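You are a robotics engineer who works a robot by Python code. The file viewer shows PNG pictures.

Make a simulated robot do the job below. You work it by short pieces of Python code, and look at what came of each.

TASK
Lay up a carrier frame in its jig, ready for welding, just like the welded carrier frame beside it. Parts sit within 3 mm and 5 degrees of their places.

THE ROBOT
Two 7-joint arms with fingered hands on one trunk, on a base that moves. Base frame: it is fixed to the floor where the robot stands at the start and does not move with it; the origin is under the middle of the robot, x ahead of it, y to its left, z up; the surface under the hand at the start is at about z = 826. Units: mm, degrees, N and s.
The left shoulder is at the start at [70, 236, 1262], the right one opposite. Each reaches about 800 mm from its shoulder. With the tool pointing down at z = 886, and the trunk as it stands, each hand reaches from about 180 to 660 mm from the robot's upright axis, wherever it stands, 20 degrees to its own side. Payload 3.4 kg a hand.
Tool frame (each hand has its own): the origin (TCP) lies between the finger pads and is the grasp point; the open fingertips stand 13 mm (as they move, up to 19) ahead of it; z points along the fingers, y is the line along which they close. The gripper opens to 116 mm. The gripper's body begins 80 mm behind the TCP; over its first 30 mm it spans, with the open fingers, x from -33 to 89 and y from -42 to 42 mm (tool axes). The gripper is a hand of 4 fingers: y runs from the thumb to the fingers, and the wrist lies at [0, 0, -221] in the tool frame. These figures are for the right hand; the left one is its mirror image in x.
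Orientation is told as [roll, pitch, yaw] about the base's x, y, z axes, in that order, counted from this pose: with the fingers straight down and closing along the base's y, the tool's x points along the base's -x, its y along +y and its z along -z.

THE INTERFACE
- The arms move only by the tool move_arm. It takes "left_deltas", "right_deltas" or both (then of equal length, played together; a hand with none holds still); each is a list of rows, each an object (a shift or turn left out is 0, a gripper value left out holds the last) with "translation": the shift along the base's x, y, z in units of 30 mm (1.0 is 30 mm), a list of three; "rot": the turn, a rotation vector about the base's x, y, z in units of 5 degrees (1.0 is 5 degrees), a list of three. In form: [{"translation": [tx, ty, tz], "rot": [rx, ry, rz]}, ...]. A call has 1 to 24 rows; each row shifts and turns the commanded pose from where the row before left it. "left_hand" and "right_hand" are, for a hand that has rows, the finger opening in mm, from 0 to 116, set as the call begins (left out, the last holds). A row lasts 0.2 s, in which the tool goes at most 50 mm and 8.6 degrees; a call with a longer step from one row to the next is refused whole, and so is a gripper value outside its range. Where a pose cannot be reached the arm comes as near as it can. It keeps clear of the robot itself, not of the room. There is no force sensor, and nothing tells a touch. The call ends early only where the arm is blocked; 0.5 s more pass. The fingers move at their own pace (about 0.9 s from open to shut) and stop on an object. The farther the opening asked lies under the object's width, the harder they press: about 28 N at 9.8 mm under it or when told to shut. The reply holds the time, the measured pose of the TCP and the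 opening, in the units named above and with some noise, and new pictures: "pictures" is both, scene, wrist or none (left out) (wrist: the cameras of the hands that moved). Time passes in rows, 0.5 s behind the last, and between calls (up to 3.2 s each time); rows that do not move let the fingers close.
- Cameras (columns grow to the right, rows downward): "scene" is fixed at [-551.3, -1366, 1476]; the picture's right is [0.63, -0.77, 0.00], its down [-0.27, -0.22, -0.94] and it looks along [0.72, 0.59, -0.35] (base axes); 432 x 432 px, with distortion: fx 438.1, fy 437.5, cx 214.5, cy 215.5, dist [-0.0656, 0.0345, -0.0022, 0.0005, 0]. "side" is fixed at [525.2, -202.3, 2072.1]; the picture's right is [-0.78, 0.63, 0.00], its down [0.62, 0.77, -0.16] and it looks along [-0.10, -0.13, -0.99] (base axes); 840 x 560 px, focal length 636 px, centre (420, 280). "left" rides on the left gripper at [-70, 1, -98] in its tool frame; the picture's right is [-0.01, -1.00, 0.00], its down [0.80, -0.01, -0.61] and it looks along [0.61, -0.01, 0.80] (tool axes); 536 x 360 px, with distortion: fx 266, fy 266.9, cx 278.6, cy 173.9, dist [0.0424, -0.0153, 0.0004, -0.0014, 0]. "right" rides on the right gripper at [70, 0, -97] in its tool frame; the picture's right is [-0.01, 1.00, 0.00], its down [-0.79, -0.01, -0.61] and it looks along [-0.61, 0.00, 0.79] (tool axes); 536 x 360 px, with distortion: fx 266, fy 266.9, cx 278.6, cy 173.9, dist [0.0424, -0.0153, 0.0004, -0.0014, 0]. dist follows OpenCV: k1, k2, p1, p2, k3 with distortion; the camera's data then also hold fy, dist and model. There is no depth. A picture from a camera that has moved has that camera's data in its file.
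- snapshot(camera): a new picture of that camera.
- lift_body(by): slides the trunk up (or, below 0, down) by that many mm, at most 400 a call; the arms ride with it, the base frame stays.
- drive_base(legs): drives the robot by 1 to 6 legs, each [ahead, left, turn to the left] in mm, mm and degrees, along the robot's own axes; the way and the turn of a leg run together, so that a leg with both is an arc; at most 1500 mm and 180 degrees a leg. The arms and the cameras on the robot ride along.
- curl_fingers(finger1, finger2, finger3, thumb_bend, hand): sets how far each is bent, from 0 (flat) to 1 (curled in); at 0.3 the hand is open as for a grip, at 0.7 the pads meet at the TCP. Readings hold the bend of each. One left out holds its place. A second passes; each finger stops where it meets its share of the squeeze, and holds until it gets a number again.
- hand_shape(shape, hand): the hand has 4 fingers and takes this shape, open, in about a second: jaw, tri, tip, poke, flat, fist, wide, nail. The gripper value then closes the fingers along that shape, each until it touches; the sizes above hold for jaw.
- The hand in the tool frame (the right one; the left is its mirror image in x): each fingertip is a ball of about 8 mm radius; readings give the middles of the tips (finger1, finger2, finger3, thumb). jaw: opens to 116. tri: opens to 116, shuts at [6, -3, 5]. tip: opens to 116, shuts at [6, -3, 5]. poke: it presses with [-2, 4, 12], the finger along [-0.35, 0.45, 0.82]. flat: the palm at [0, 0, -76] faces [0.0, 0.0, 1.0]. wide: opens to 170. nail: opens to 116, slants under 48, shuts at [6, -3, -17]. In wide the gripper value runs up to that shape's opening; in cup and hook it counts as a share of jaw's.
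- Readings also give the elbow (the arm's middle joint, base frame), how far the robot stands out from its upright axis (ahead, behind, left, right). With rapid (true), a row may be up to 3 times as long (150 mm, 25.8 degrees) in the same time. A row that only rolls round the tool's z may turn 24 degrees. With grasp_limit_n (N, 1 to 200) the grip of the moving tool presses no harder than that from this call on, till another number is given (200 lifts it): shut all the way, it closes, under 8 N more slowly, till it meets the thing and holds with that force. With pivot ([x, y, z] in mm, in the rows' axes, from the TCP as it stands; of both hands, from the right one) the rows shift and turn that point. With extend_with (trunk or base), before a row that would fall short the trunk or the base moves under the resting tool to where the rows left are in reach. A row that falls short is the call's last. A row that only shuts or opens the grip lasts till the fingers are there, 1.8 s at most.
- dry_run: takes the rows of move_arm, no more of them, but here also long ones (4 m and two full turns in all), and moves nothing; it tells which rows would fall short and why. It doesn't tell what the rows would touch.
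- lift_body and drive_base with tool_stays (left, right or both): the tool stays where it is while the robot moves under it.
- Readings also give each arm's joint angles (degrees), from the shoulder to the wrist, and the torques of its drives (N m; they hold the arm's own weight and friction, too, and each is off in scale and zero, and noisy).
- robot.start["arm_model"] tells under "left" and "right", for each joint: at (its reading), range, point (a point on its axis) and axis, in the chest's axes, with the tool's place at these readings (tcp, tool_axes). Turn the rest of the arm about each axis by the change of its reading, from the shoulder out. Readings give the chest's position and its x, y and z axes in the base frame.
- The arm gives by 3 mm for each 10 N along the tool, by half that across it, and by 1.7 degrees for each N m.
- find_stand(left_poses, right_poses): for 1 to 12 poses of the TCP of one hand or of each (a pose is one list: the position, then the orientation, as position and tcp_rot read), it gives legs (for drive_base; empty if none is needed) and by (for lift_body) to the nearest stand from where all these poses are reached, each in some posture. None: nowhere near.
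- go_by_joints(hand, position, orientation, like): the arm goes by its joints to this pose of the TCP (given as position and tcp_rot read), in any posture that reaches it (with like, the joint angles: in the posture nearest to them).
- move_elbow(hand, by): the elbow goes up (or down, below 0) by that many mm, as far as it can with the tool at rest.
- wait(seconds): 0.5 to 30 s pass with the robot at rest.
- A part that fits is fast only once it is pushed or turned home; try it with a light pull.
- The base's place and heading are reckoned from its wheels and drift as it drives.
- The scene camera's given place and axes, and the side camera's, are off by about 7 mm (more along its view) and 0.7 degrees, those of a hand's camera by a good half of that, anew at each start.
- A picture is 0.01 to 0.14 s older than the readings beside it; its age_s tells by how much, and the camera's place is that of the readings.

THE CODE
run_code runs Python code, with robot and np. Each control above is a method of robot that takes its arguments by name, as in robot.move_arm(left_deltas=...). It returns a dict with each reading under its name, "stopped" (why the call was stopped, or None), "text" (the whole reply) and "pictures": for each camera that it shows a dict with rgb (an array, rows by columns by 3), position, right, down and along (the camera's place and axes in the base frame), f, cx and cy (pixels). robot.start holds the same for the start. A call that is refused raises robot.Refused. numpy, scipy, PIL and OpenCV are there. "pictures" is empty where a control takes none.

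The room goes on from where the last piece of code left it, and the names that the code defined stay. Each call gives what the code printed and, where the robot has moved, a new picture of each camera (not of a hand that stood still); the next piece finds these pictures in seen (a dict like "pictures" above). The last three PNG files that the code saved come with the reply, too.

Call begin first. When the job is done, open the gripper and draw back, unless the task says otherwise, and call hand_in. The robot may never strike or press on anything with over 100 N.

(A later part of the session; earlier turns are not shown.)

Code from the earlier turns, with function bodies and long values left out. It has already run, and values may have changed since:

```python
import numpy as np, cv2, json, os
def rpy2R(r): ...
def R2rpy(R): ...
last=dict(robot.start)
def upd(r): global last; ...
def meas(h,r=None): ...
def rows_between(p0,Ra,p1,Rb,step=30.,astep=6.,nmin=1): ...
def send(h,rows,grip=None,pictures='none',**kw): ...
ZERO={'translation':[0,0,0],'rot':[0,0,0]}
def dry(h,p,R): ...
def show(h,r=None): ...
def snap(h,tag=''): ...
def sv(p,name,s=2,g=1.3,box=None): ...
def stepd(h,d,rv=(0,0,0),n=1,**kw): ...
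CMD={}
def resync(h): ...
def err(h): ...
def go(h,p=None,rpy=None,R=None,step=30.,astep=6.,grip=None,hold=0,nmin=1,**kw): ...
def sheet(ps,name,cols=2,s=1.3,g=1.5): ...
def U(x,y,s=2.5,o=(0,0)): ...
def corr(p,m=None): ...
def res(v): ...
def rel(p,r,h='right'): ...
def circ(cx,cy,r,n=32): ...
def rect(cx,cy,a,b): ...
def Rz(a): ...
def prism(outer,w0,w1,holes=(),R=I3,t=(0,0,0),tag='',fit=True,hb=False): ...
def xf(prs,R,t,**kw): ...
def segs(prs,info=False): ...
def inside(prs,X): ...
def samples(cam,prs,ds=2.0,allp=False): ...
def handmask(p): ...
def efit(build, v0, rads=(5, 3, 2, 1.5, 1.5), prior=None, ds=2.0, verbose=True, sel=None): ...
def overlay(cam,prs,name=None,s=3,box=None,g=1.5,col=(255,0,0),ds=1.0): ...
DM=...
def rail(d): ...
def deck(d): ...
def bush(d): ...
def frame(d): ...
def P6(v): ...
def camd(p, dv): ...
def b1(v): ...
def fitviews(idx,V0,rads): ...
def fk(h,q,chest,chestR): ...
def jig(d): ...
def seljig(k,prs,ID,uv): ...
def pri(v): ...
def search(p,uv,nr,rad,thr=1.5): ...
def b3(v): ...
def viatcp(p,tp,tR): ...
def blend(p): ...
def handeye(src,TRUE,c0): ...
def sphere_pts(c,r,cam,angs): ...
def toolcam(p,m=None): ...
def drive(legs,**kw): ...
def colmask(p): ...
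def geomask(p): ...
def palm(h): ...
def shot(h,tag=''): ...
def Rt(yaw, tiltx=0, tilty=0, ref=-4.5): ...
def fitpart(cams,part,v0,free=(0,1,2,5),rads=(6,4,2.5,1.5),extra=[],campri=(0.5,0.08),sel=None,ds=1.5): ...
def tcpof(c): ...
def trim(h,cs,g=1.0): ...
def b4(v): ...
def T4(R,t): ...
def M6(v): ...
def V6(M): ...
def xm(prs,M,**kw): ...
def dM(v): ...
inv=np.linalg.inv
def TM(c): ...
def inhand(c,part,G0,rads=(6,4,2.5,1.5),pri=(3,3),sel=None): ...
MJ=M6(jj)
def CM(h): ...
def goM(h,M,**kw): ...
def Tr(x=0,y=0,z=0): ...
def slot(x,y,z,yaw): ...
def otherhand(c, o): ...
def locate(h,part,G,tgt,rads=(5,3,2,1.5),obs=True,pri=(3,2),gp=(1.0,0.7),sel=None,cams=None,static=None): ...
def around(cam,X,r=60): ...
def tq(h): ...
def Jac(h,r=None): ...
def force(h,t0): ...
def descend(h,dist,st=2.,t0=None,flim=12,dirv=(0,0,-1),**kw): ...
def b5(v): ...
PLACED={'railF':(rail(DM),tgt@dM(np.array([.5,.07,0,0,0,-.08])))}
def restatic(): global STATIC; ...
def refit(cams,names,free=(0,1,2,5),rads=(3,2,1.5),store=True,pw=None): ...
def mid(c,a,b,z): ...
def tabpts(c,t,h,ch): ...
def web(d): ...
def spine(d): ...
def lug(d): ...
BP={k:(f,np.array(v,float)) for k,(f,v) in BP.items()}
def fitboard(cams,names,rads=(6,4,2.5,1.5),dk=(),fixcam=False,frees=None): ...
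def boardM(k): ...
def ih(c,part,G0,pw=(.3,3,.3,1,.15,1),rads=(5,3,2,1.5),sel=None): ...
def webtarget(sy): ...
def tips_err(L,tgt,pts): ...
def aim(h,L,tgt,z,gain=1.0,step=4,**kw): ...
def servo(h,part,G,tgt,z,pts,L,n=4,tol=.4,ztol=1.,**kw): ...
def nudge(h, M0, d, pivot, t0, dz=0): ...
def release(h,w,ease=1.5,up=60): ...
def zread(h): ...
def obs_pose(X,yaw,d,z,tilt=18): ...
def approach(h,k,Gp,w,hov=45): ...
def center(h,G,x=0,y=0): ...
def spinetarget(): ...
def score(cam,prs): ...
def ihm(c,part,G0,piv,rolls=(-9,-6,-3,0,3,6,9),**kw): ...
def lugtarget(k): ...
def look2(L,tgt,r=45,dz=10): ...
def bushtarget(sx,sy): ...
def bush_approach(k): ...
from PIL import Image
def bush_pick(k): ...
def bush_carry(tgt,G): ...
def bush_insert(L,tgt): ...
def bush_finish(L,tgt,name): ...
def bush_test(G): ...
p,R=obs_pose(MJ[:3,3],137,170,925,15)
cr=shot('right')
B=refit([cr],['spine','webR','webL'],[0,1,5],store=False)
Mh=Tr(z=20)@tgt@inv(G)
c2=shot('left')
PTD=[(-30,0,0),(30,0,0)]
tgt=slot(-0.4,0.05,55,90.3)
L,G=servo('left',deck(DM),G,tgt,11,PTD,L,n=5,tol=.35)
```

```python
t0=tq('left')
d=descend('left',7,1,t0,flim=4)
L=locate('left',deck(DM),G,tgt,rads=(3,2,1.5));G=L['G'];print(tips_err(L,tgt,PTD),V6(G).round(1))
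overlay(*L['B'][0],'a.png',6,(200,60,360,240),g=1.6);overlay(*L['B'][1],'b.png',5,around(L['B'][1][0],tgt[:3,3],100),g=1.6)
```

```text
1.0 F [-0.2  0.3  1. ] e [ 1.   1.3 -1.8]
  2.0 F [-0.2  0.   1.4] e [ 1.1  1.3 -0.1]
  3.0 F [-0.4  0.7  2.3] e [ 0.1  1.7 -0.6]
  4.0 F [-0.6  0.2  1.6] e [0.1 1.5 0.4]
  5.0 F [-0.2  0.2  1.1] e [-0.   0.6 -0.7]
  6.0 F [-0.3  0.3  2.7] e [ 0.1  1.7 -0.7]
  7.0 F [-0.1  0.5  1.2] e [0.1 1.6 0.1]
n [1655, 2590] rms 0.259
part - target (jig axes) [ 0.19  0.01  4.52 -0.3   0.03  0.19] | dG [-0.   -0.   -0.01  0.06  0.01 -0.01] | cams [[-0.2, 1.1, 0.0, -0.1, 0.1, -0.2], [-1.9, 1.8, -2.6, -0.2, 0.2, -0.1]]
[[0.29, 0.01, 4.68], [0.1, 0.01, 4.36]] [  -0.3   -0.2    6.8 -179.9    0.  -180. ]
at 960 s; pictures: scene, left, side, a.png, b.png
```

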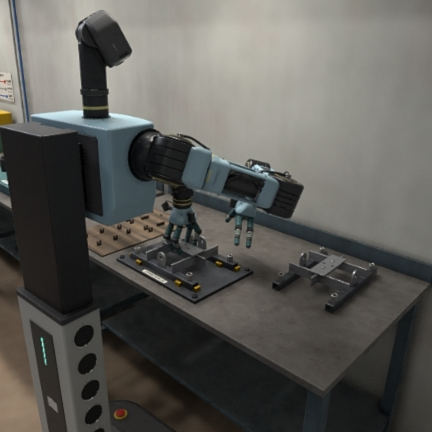

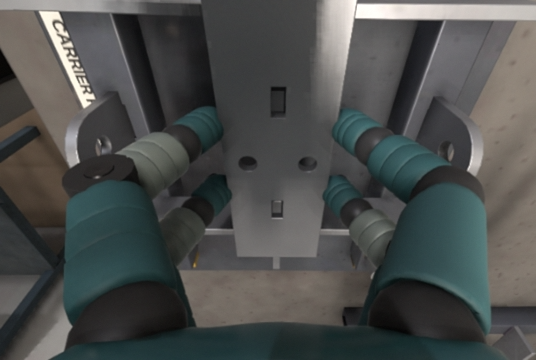

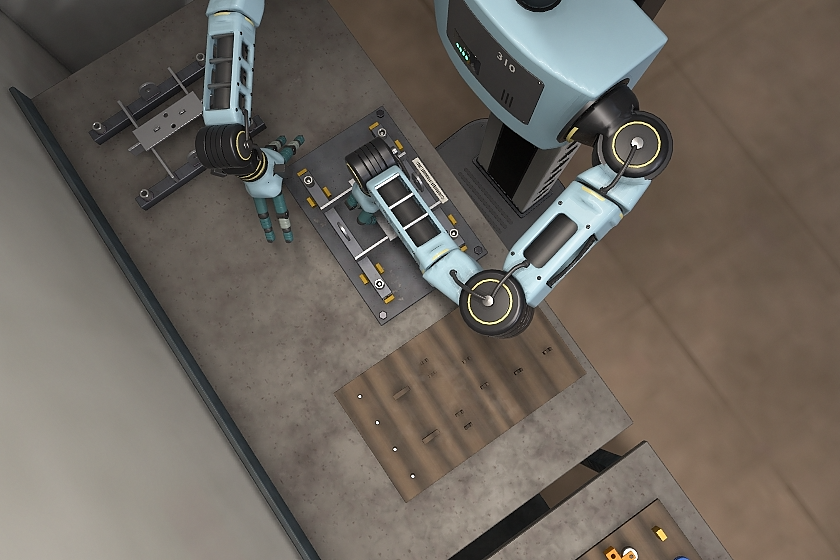

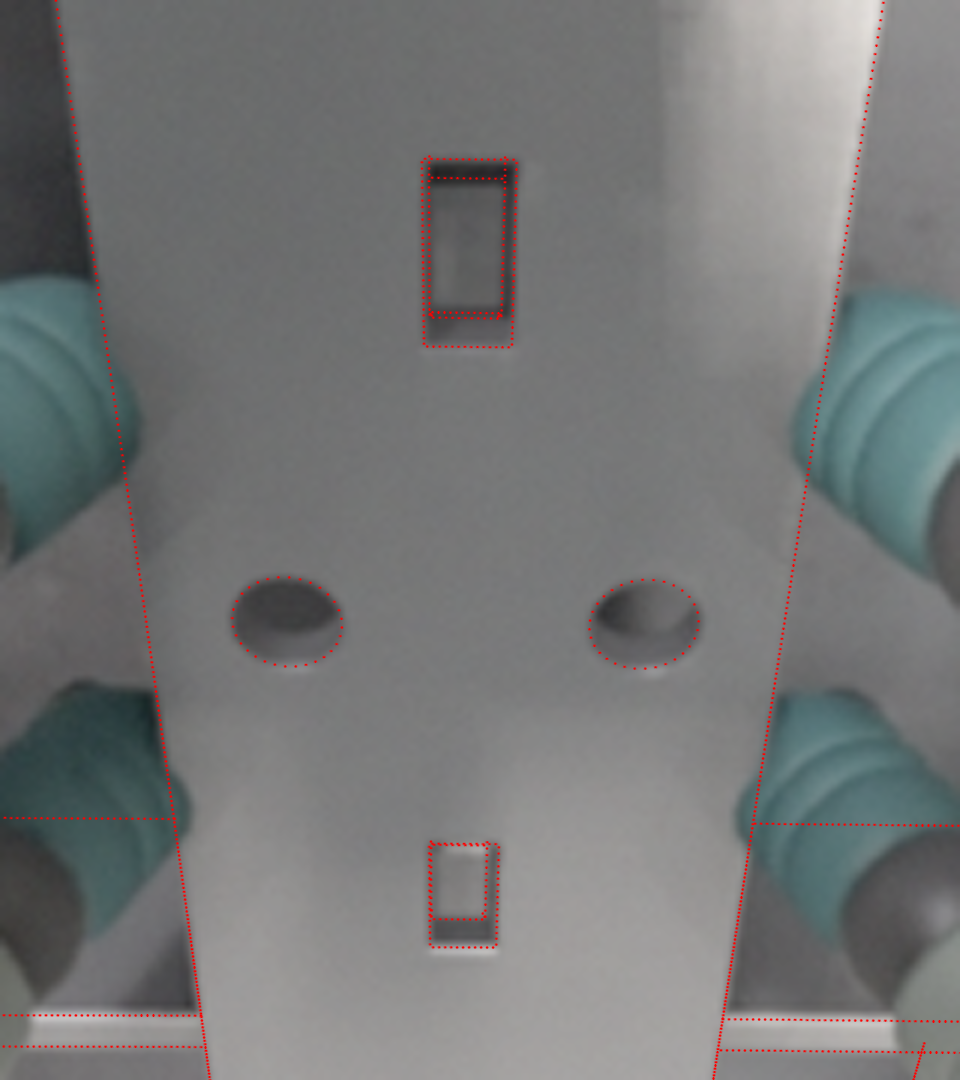

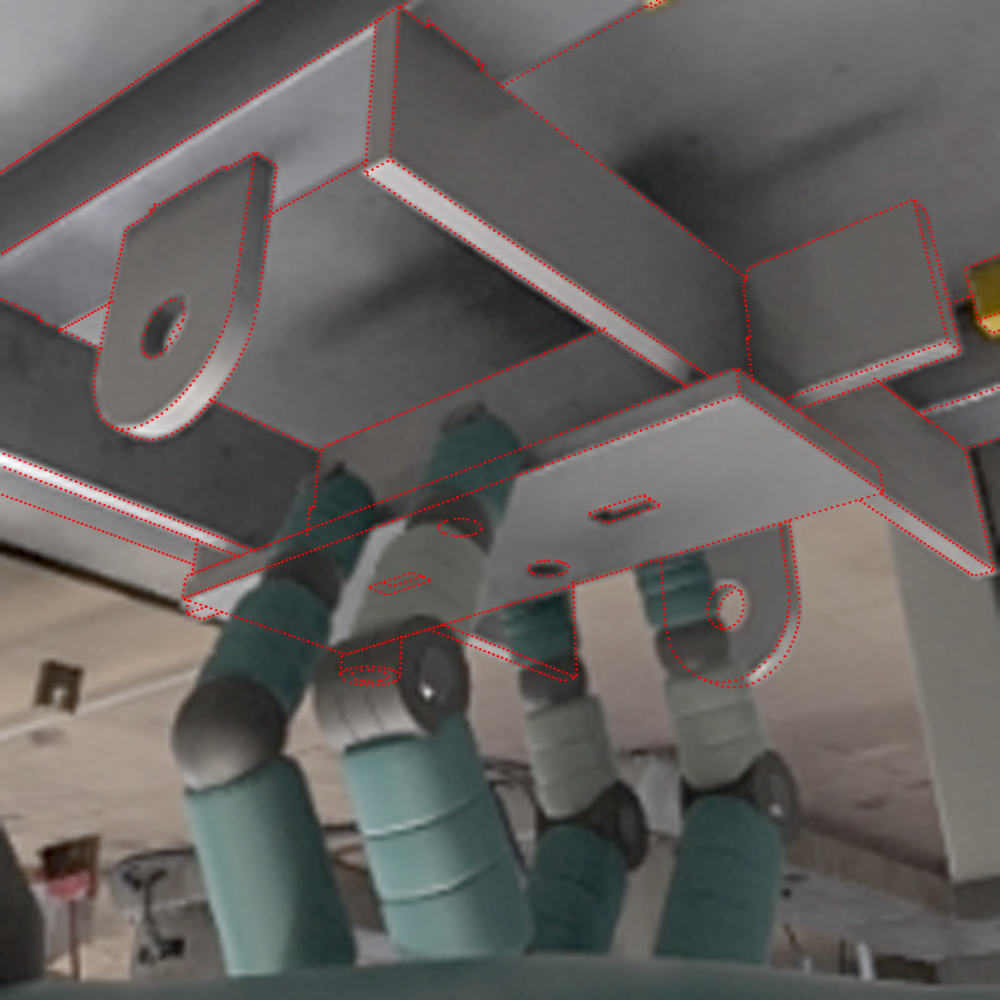

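```python
d=descend('left',6,1,t0,flim=5.5)
L=locate('left',deck(DM),G,tgt,rads=(3,2,1.5));G=L['G'];print(tips_err(L,tgt,PTD),V6(G).round(1))
if L['e'][2]<1.3:
    send('left',[ZERO]*6,grip=62)
    go('left',CMD['left'][0]+[0,0,12],step=4);go('left',CMD['left'][0]+[0,0,38],step=14,hold=2)
    PLACED['deck']=(deck(DM),tgt.copy());restatic()
    cl=shot('left');cr=shot('right');cr['mask']=cr['mask']|otherhand(cr,cl)
    B=refit([cl,cr],['deck'],[0,1,2,3,4,5])
else: B=L['B']
overlay(*B[0],'a.png',2.5,g=1.4);overlay(*B[1],'b.png',5,around(B[1][0],tgt[:3,3],100),g=1.6)
```

```text
1.0 F [-0.1 -0.5  1.8] e [ 0.5  1.1 -0.7]
  2.0 F [-0.2  0.4  1.3] e [-0.4  1.8 -1.1]
  3.0 F [-0.2  0.3  1.3] e [-0.4 -0.  -1.8]
  4.0 F [-0.1  0.1  2.2] e [ 0.4  1.9 -0.7]
  5.0 F [-0.4 -0.2  1.9] e [0.2 2.4 0.6]
  6.0 F [1.1 0.  4.9] e [0.1 1.3 1.5]
n [1705, 2557] rms 0.265
part - target (jig axes) [-0.03  0.41 -0.02 -0.36  0.13 -0.17] | dG [-0.2  -0.47  0.17  0.18  0.19 -0.34] | cams [[-1.0, 1.5, 0.1, -0.0, 0.1, -0.2], [-1.9, 1.8, -2.6, -0.2, 0.2, -0.1]]
[[-0.13, 0.41, 0.17], [0.06, 0.41, -0.21]] [-1.000e-01 -7.000e-01  6.600e+00 -1.797e+02 -2.000e-01 -1.797e+02]
n [1590, 2977] rms 0.247
deck [-0.8   0.53 54.95  0.49  0.14 90.05]
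cams [[-0.7, 1.3, -0.1, -0.0, 0.0, -0.3], [-2.0, 1.7, -2.6, -0.2, 0.2, -0.2]]
at 969 s; pictures: scene, left, side, a.png, b.png
```

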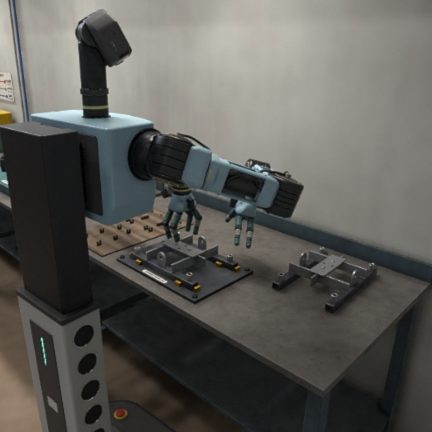

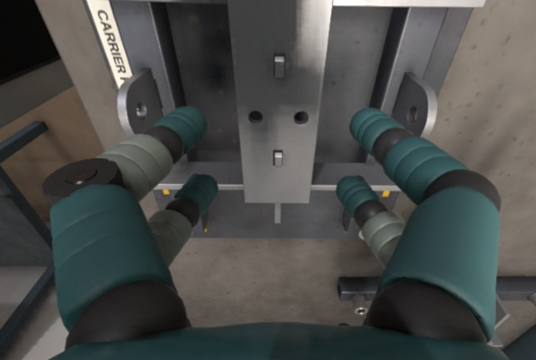

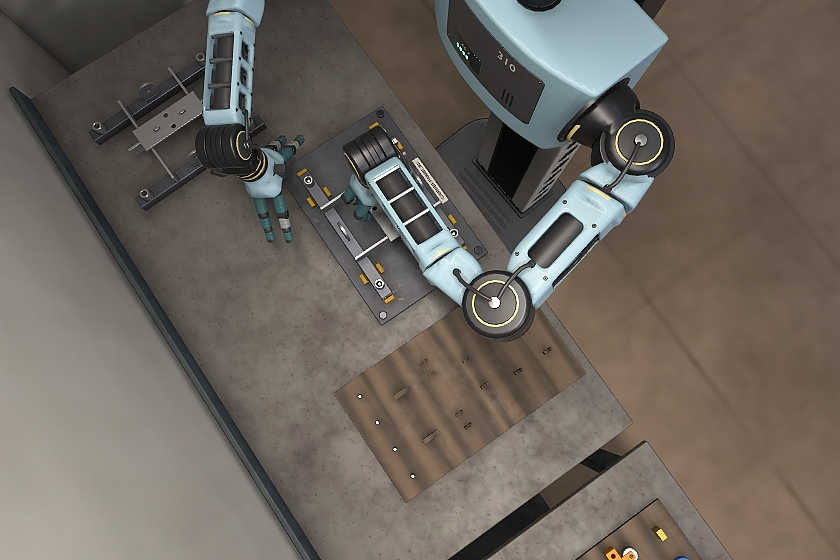

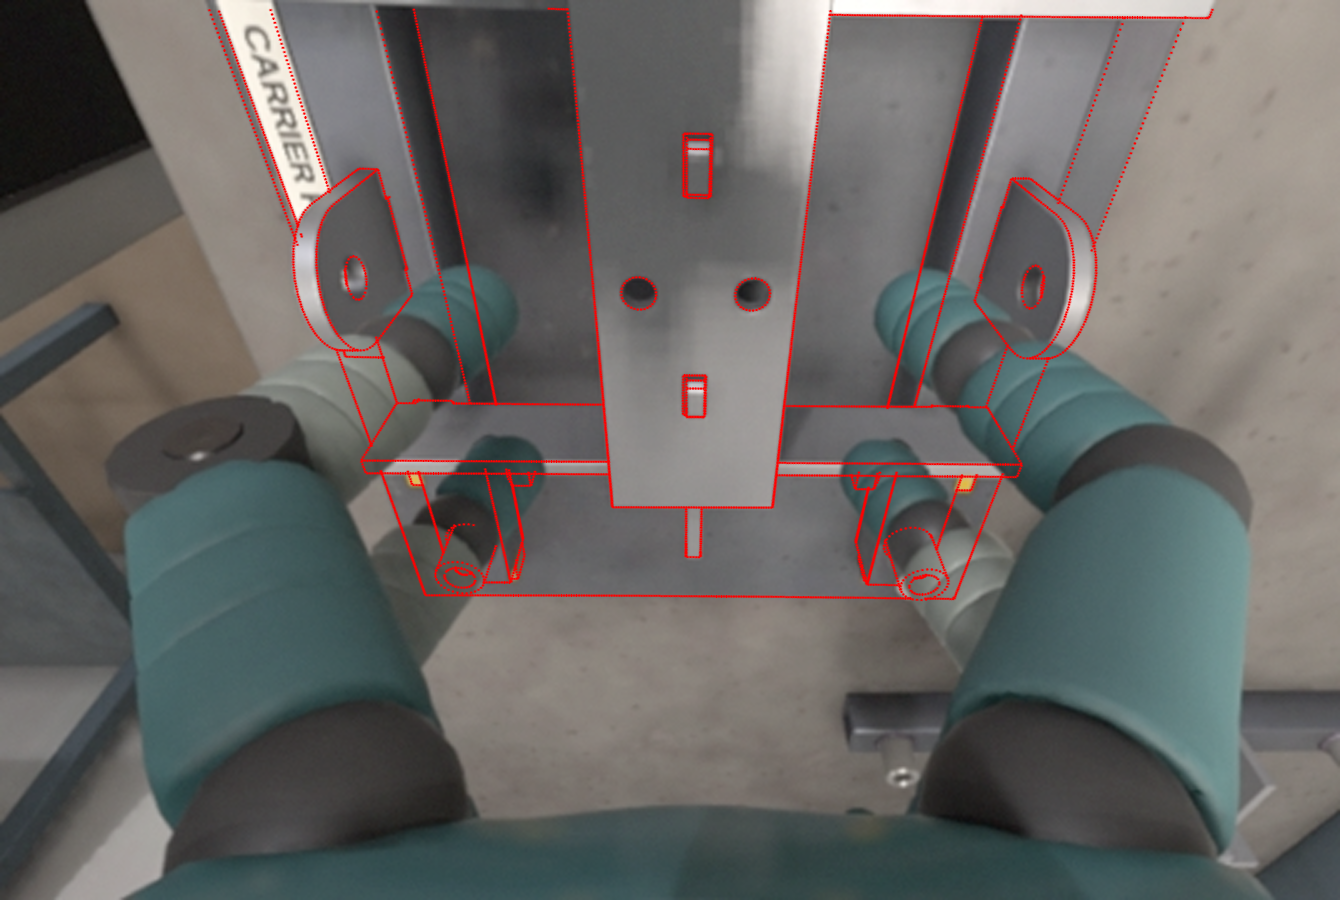

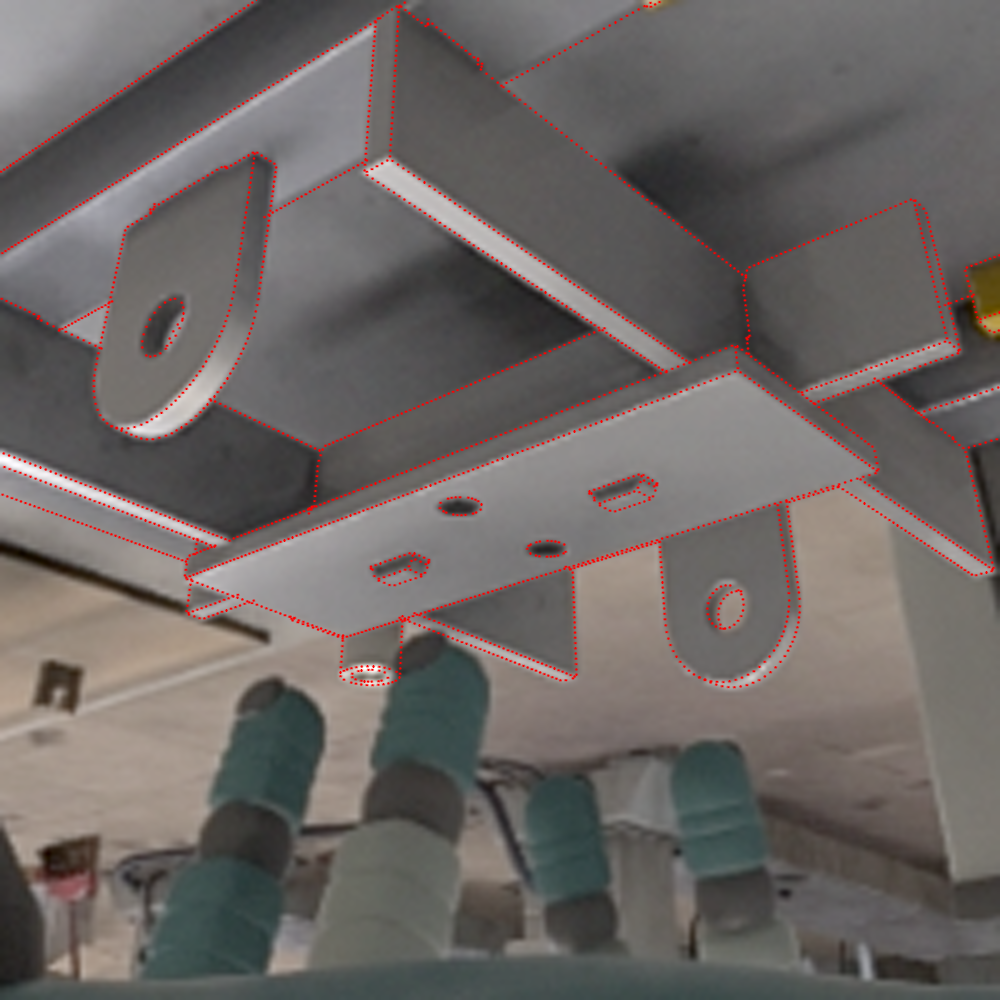

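```python
go('left',CMD['left'][0]+[0,0,30],step=15)
send('left',[ZERO]*2,grip=116,grasp_limit_n=200)
cams=[]
go('left',[375,-380,985],rpy=[0,0,80],step=25,hold=2);cams.append(shot('left'))
cr=shot('right');cr['mask']=cr['mask']|otherhand(cr,cams[-1]);cams.append(cr)
go('left',[450,-400,985],rpy=[0,0,40],step=25,hold=2);cams.append(shot('left'))
go('left',[430,-230,1000],rpy=[0,0,20],step=30)
p,R=obs_pose(MJ[:3,3],90,190,965,12);go('right',CMD['right'][0]+[0,0,40],step=20);go('right',p,R=R,step=25,hold=2);cams.append(shot('right'))
B=refit(cams,list(PLACED),[0,1,2,5],store=False)
overlay(*B[2],'a.png',2.5,g=1.4);overlay(*B[3],'b.png',2.5,g=1.6)
```

```text
n [3123, 3009, 2732, 2969] rms 0.240
railF [ 8.706e+01 -8.000e-02  5.500e-01  0.000e+00  0.000e+00  8.988e+01]
railN [-8.814e+01  1.000e-02 -3.100e-01  0.000e+00  0.000e+00  8.981e+01]
webR [ -0.55 -59.92  24.68   0.     0.     0.42]
webL [-0.71 60.45 24.6   0.    0.    0.13]
spine [-0.53 -0.13 54.68  0.    0.   90.51]
lugF [86.67  0.24 24.24  0.39  0.18 90.07]
lugN [-88.52  -0.23  24.4    0.4    0.39  89.95]
bFR [ 8.745e+01 -1.255e+02  4.408e+01  0.000e+00  0.000e+00 -3.000e-02]
bNR [-8.8040e+01 -1.2449e+02  4.3850e+01  0.0000e+00  0.0000e+00 -9.0000e-02]
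bNL [-8.7460e+01  1.2524e+02  4.3890e+01  0.0000e+00  0.0000e+00 -3.0000e-02]
bFL [ 8.7900e+01  1.2545e+02  4.3500e+01  0.0000e+00  0.0000e+00 -4.0000e-02]
deck [-0.84  0.61 54.72  0.49  0.14 90.15]
cams [[-1.1, 1.5, -0.5, -0.1, -0.0, -0.1], [-1.4, 1.8, -1.3, -0.2, 0.0, -0.2], [0.5, 1.0, -0.8, 0.1, 0.2, -0.1], [-2.0, 1.9, -2.8, 0.0, -0.0, -0.3]]
at 983 s; pictures: scene, right, left, side, a.png, b.png
```

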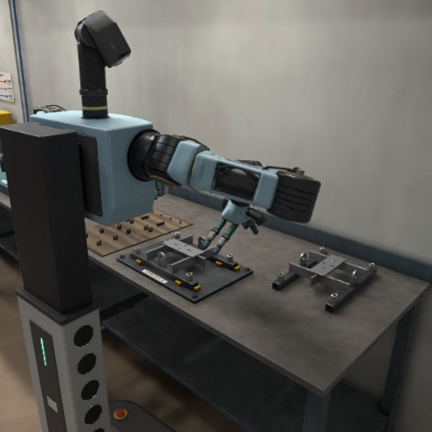

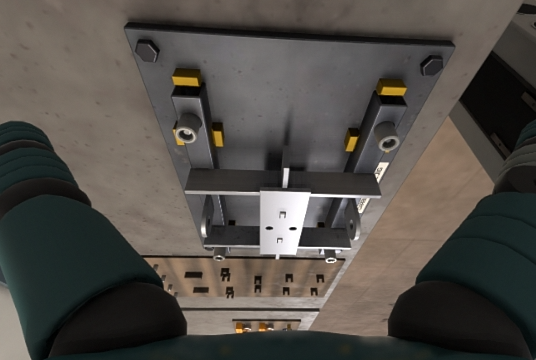

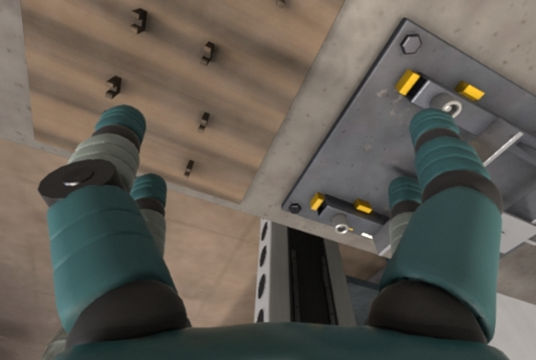

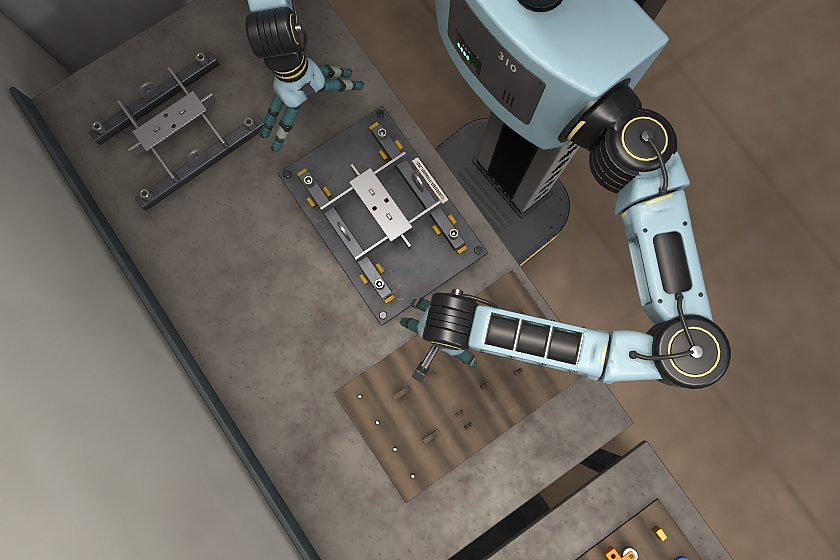

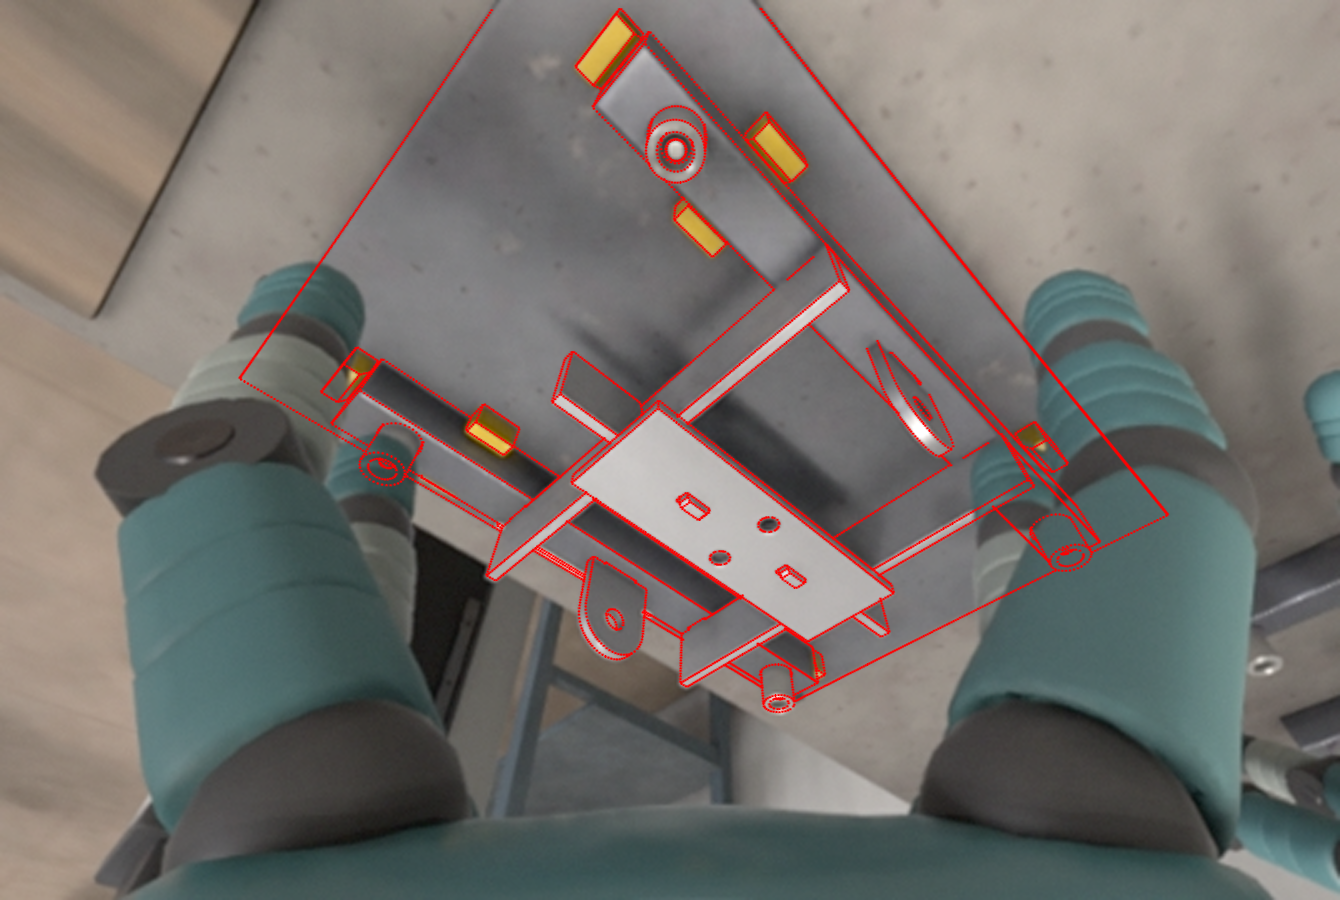

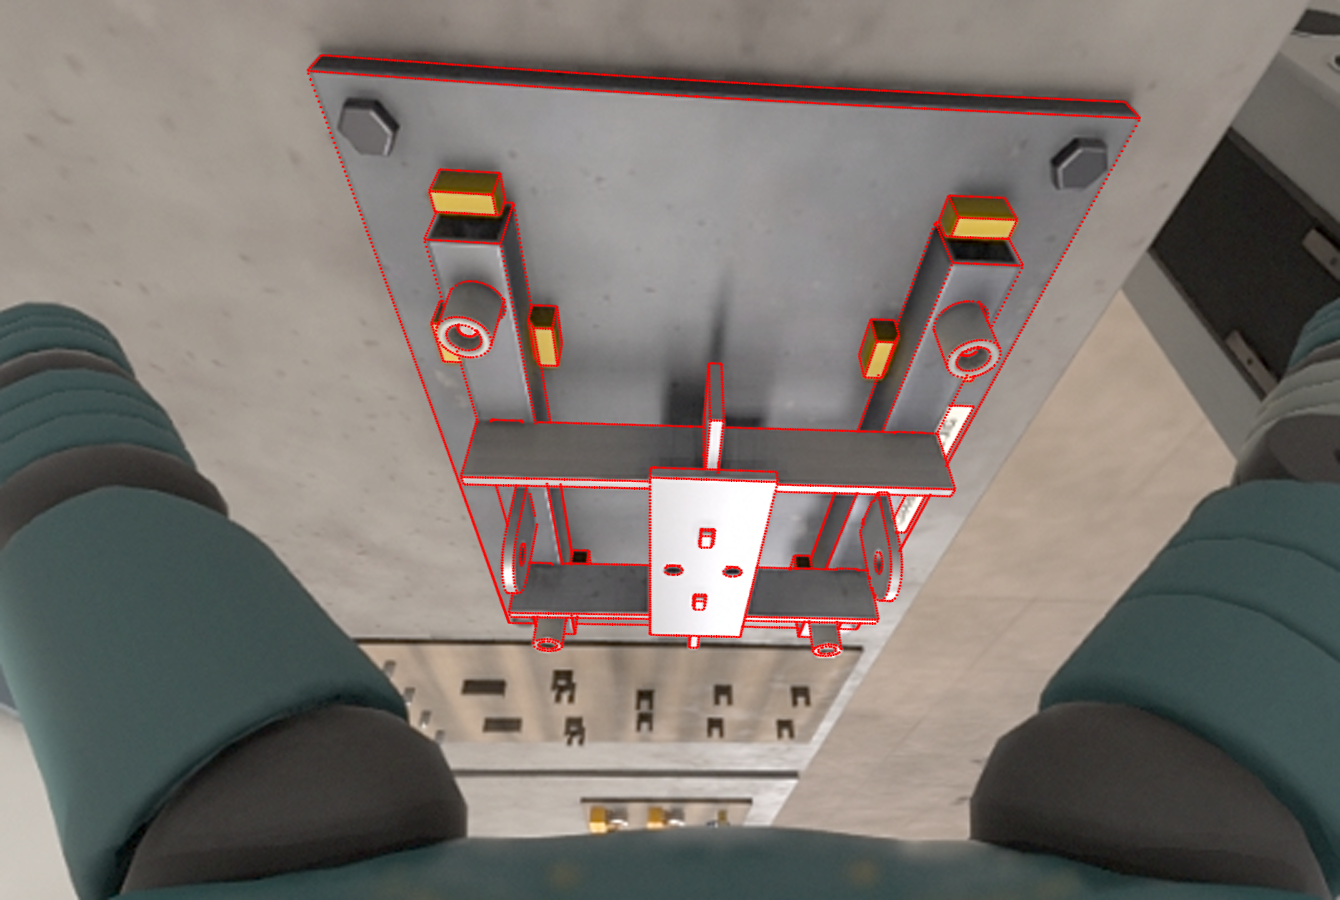

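```python
p,R=obs_pose([580,-903,0],-25,150,985,10);print(p,dry('right',p,R))
go('right',np.r_[CMD['right'][0][:2],990],step=15)
go('right',p,R=R,step=25,astep=7,hold=2);cw=shot('right')
ASM=sum([xm(PLACED[k][0],inv(MJ)@PLACED[k][1]) for k in PLACED],[])
best=None
for yw in (80,83,86):
  for dx in (-6,0,6):
    for dy in (-6,0,6):
      M0=T4(Rz(yw),[580+dx,-903+dy,819.5])
      try:
        v,sd=efit(lambda v:[(cw,xm(ASM,M0@dM(v)))],np.zeros(6),rads=(10,6,3),ds=4,prior=lambda v:v*np.array([.05,.05,.5,2,2,.1]),verbose=False)
      except Exception as ex: print(ex);continue
      print(yw,dx,dy,V6(M0@dM(v)).round(1)) if dx==0 and dy==0 else None
      best=(best or [])+[V6(M0@dM(v))]
med=np.median(best,0);print(med.round(1));MW=M6(med)
v,sd=efit(lambda v:[(cw,xm(ASM,MW@dM(v)))],np.zeros(6),rads=(4,2.5,1.5),ds=1.5,prior=lambda v:v*np.array([.05,.05,.2,1,1,.1]))
MW=MW@dM(v);print(V6(MW).round(1))
overlay(cw,xm(ASM,MW),'a.png',2.5,g=1.5)
```

```text
[ 444.05383194 -839.60726074  985.        ] every row is in reach
right fingertips at the last pose, as now bent (base frame): [[464.0, -744.0, 995.0], [498.0, -760.0, 1001.0], [418.0, -932.0, 1002.0], [385.0, -916.0, 996.0]]
80 0 0 [ 5.848e+02 -9.024e+02  8.167e+02 -4.000e-01  1.700e+00  8.310e+01]
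83 0 0 [ 5.815e+02 -9.009e+02  8.206e+02  2.000e-01  2.000e-01  8.790e+01]
86 0 0 [ 5.814e+02 -9.009e+02  8.206e+02  2.000e-01  1.000e-01  8.800e+01]
[ 5.815e+02 -9.009e+02  8.205e+02  2.000e-01  2.000e-01  8.770e+01]
n [2122] rms 0.263
[ 5.816e+02 -9.009e+02  8.205e+02  1.000e-01  2.000e-01  8.800e+01]
at 989 s; pictures: scene, right, side, a.png
```

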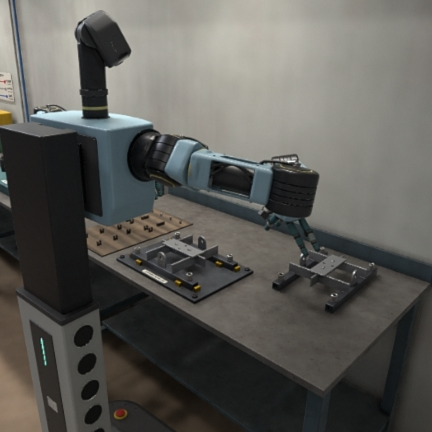

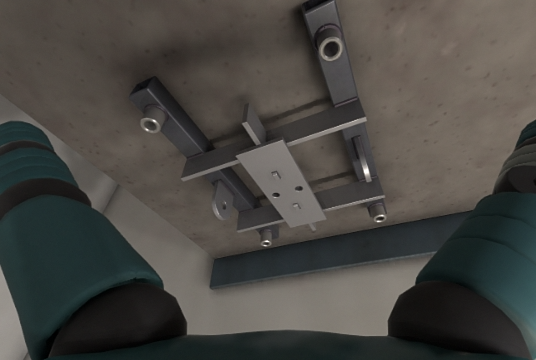

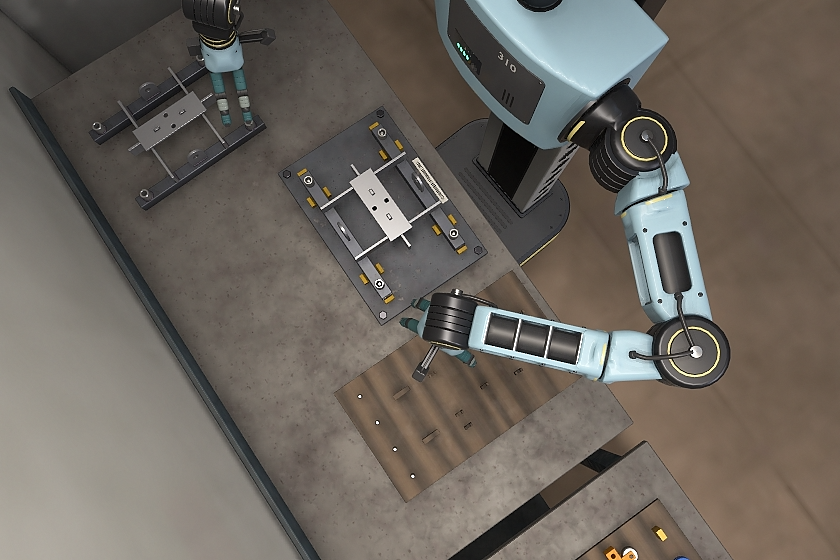

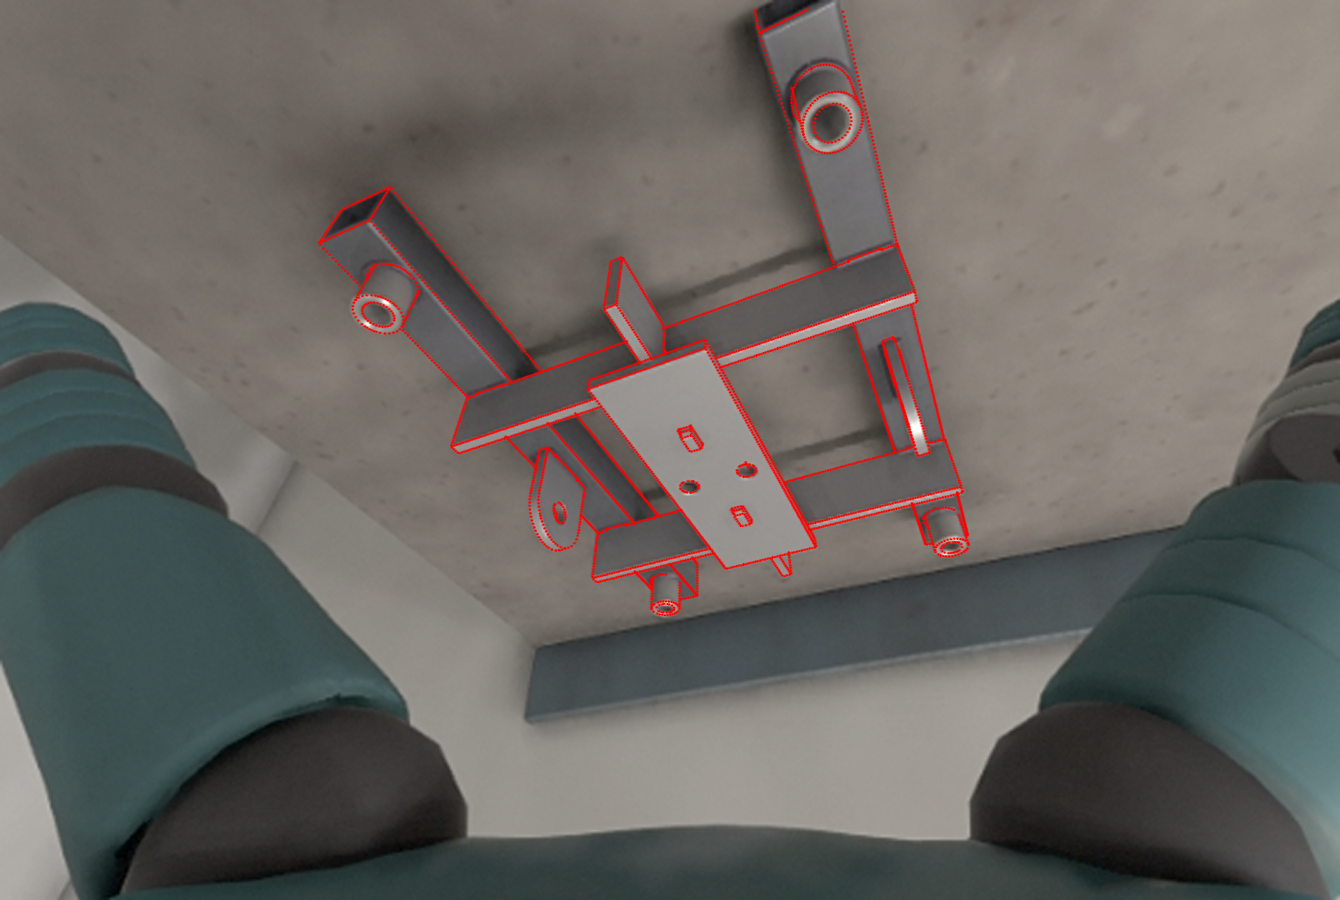

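```python
go('right',[420,-830,1040],step=20)
go('left',[450,-170,1040],step=20)
r=upd(robot.wait(seconds=2));show('left');show('right')
s=robot.snapshot(camera='side');im=Image.fromarray(s['pictures']['side']['rgb'])
im.crop((70,30,510,340)).resize((1320,930),Image.BICUBIC).save('a.png')
```

```text
left [450.9, -168.3, 1037.9] [-0.2, 0.2, 20.1] grip 115.7 q [94.0, 74.0, -93.8, 114.4, -88.8, 89.4, -29.8] elb [199.1, 5.8, 1264.9] chest [29.9, -485.5, 1258.2]
right [418.4, -831.9, 1040.2] [0.0, -9.9, -25.1] grip 170.0 q [57.8, 88.5, -57.3, 129.6, -99.4, 86.7, 156.2] elb [131.7, -994.4, 1253.9] chest [29.9, -485.5, 1258.2]
at 994 s; pictures: scene, right, left, side, a.png
```

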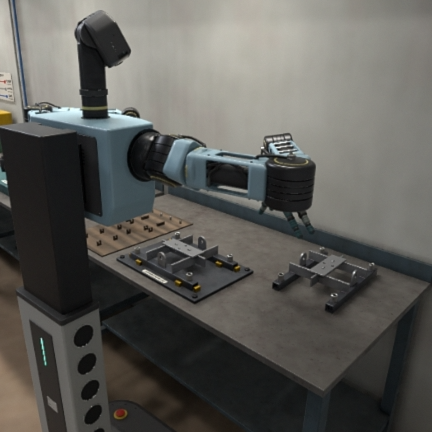

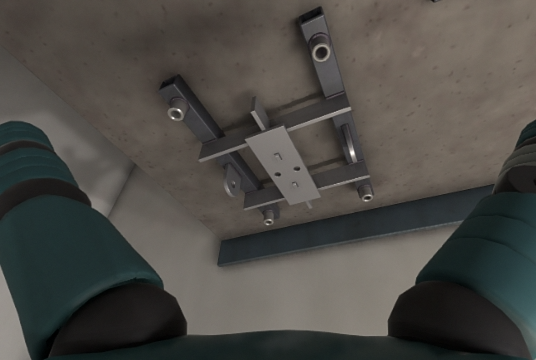

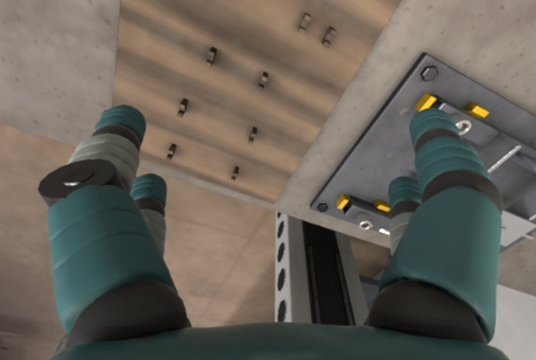

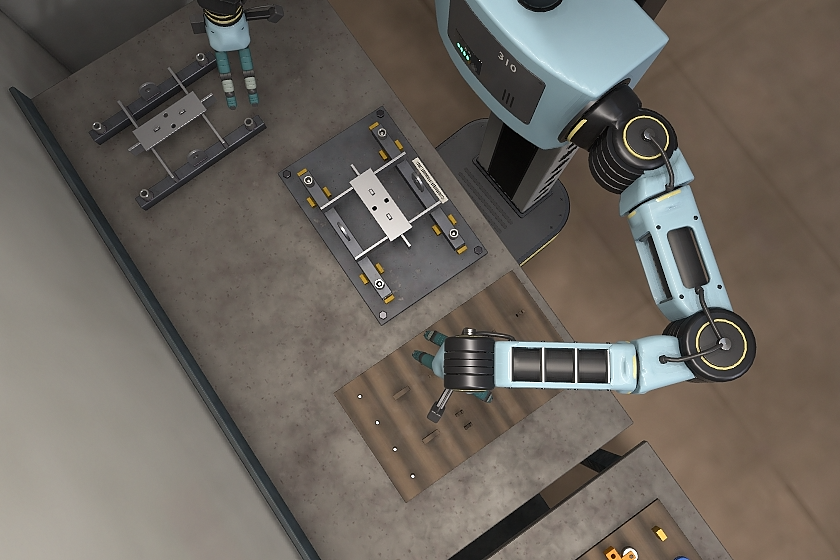

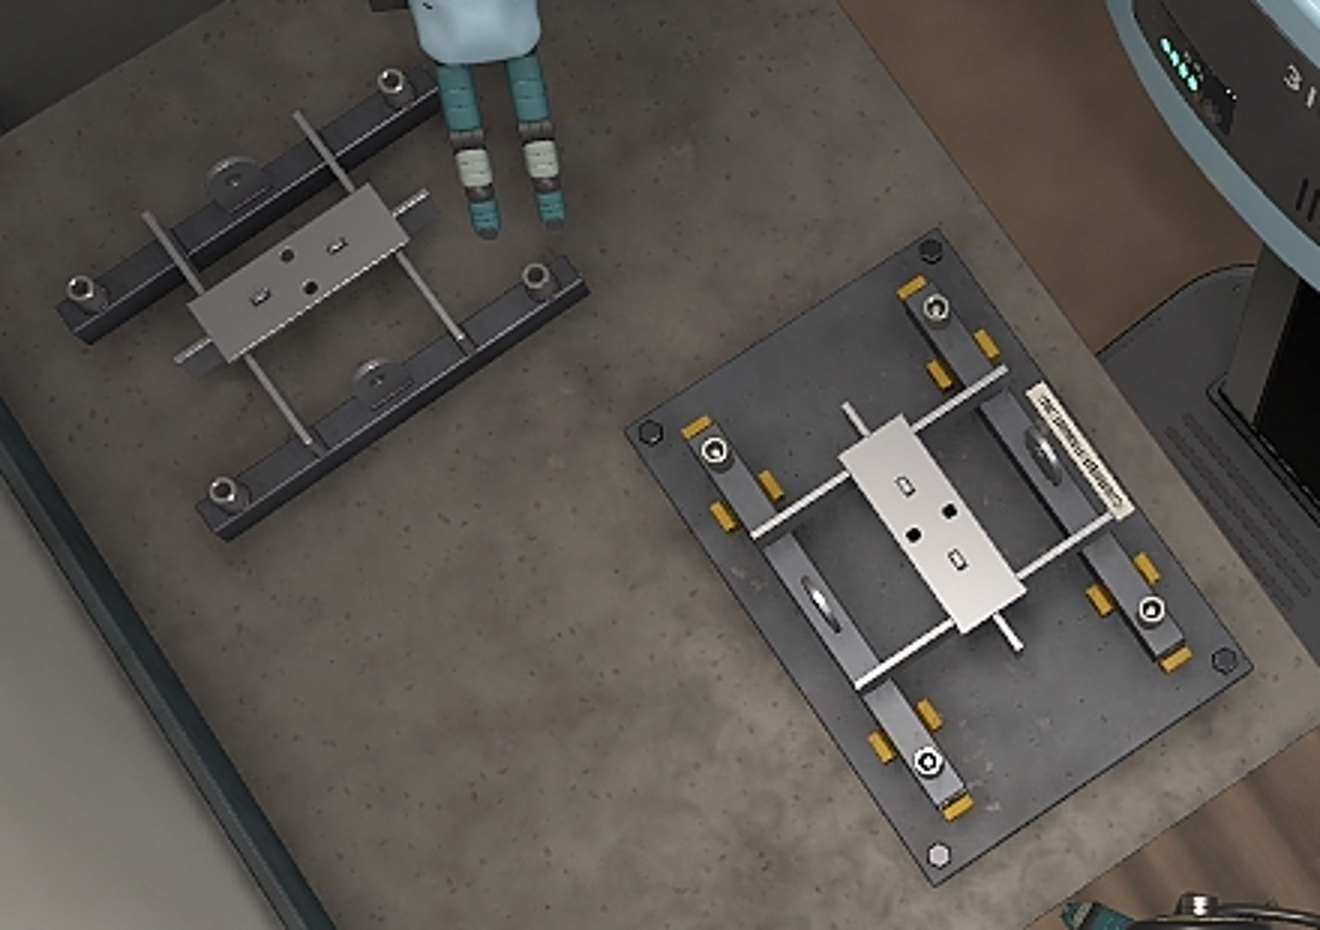

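Request:
hand_in()

```text
Handed in.
```

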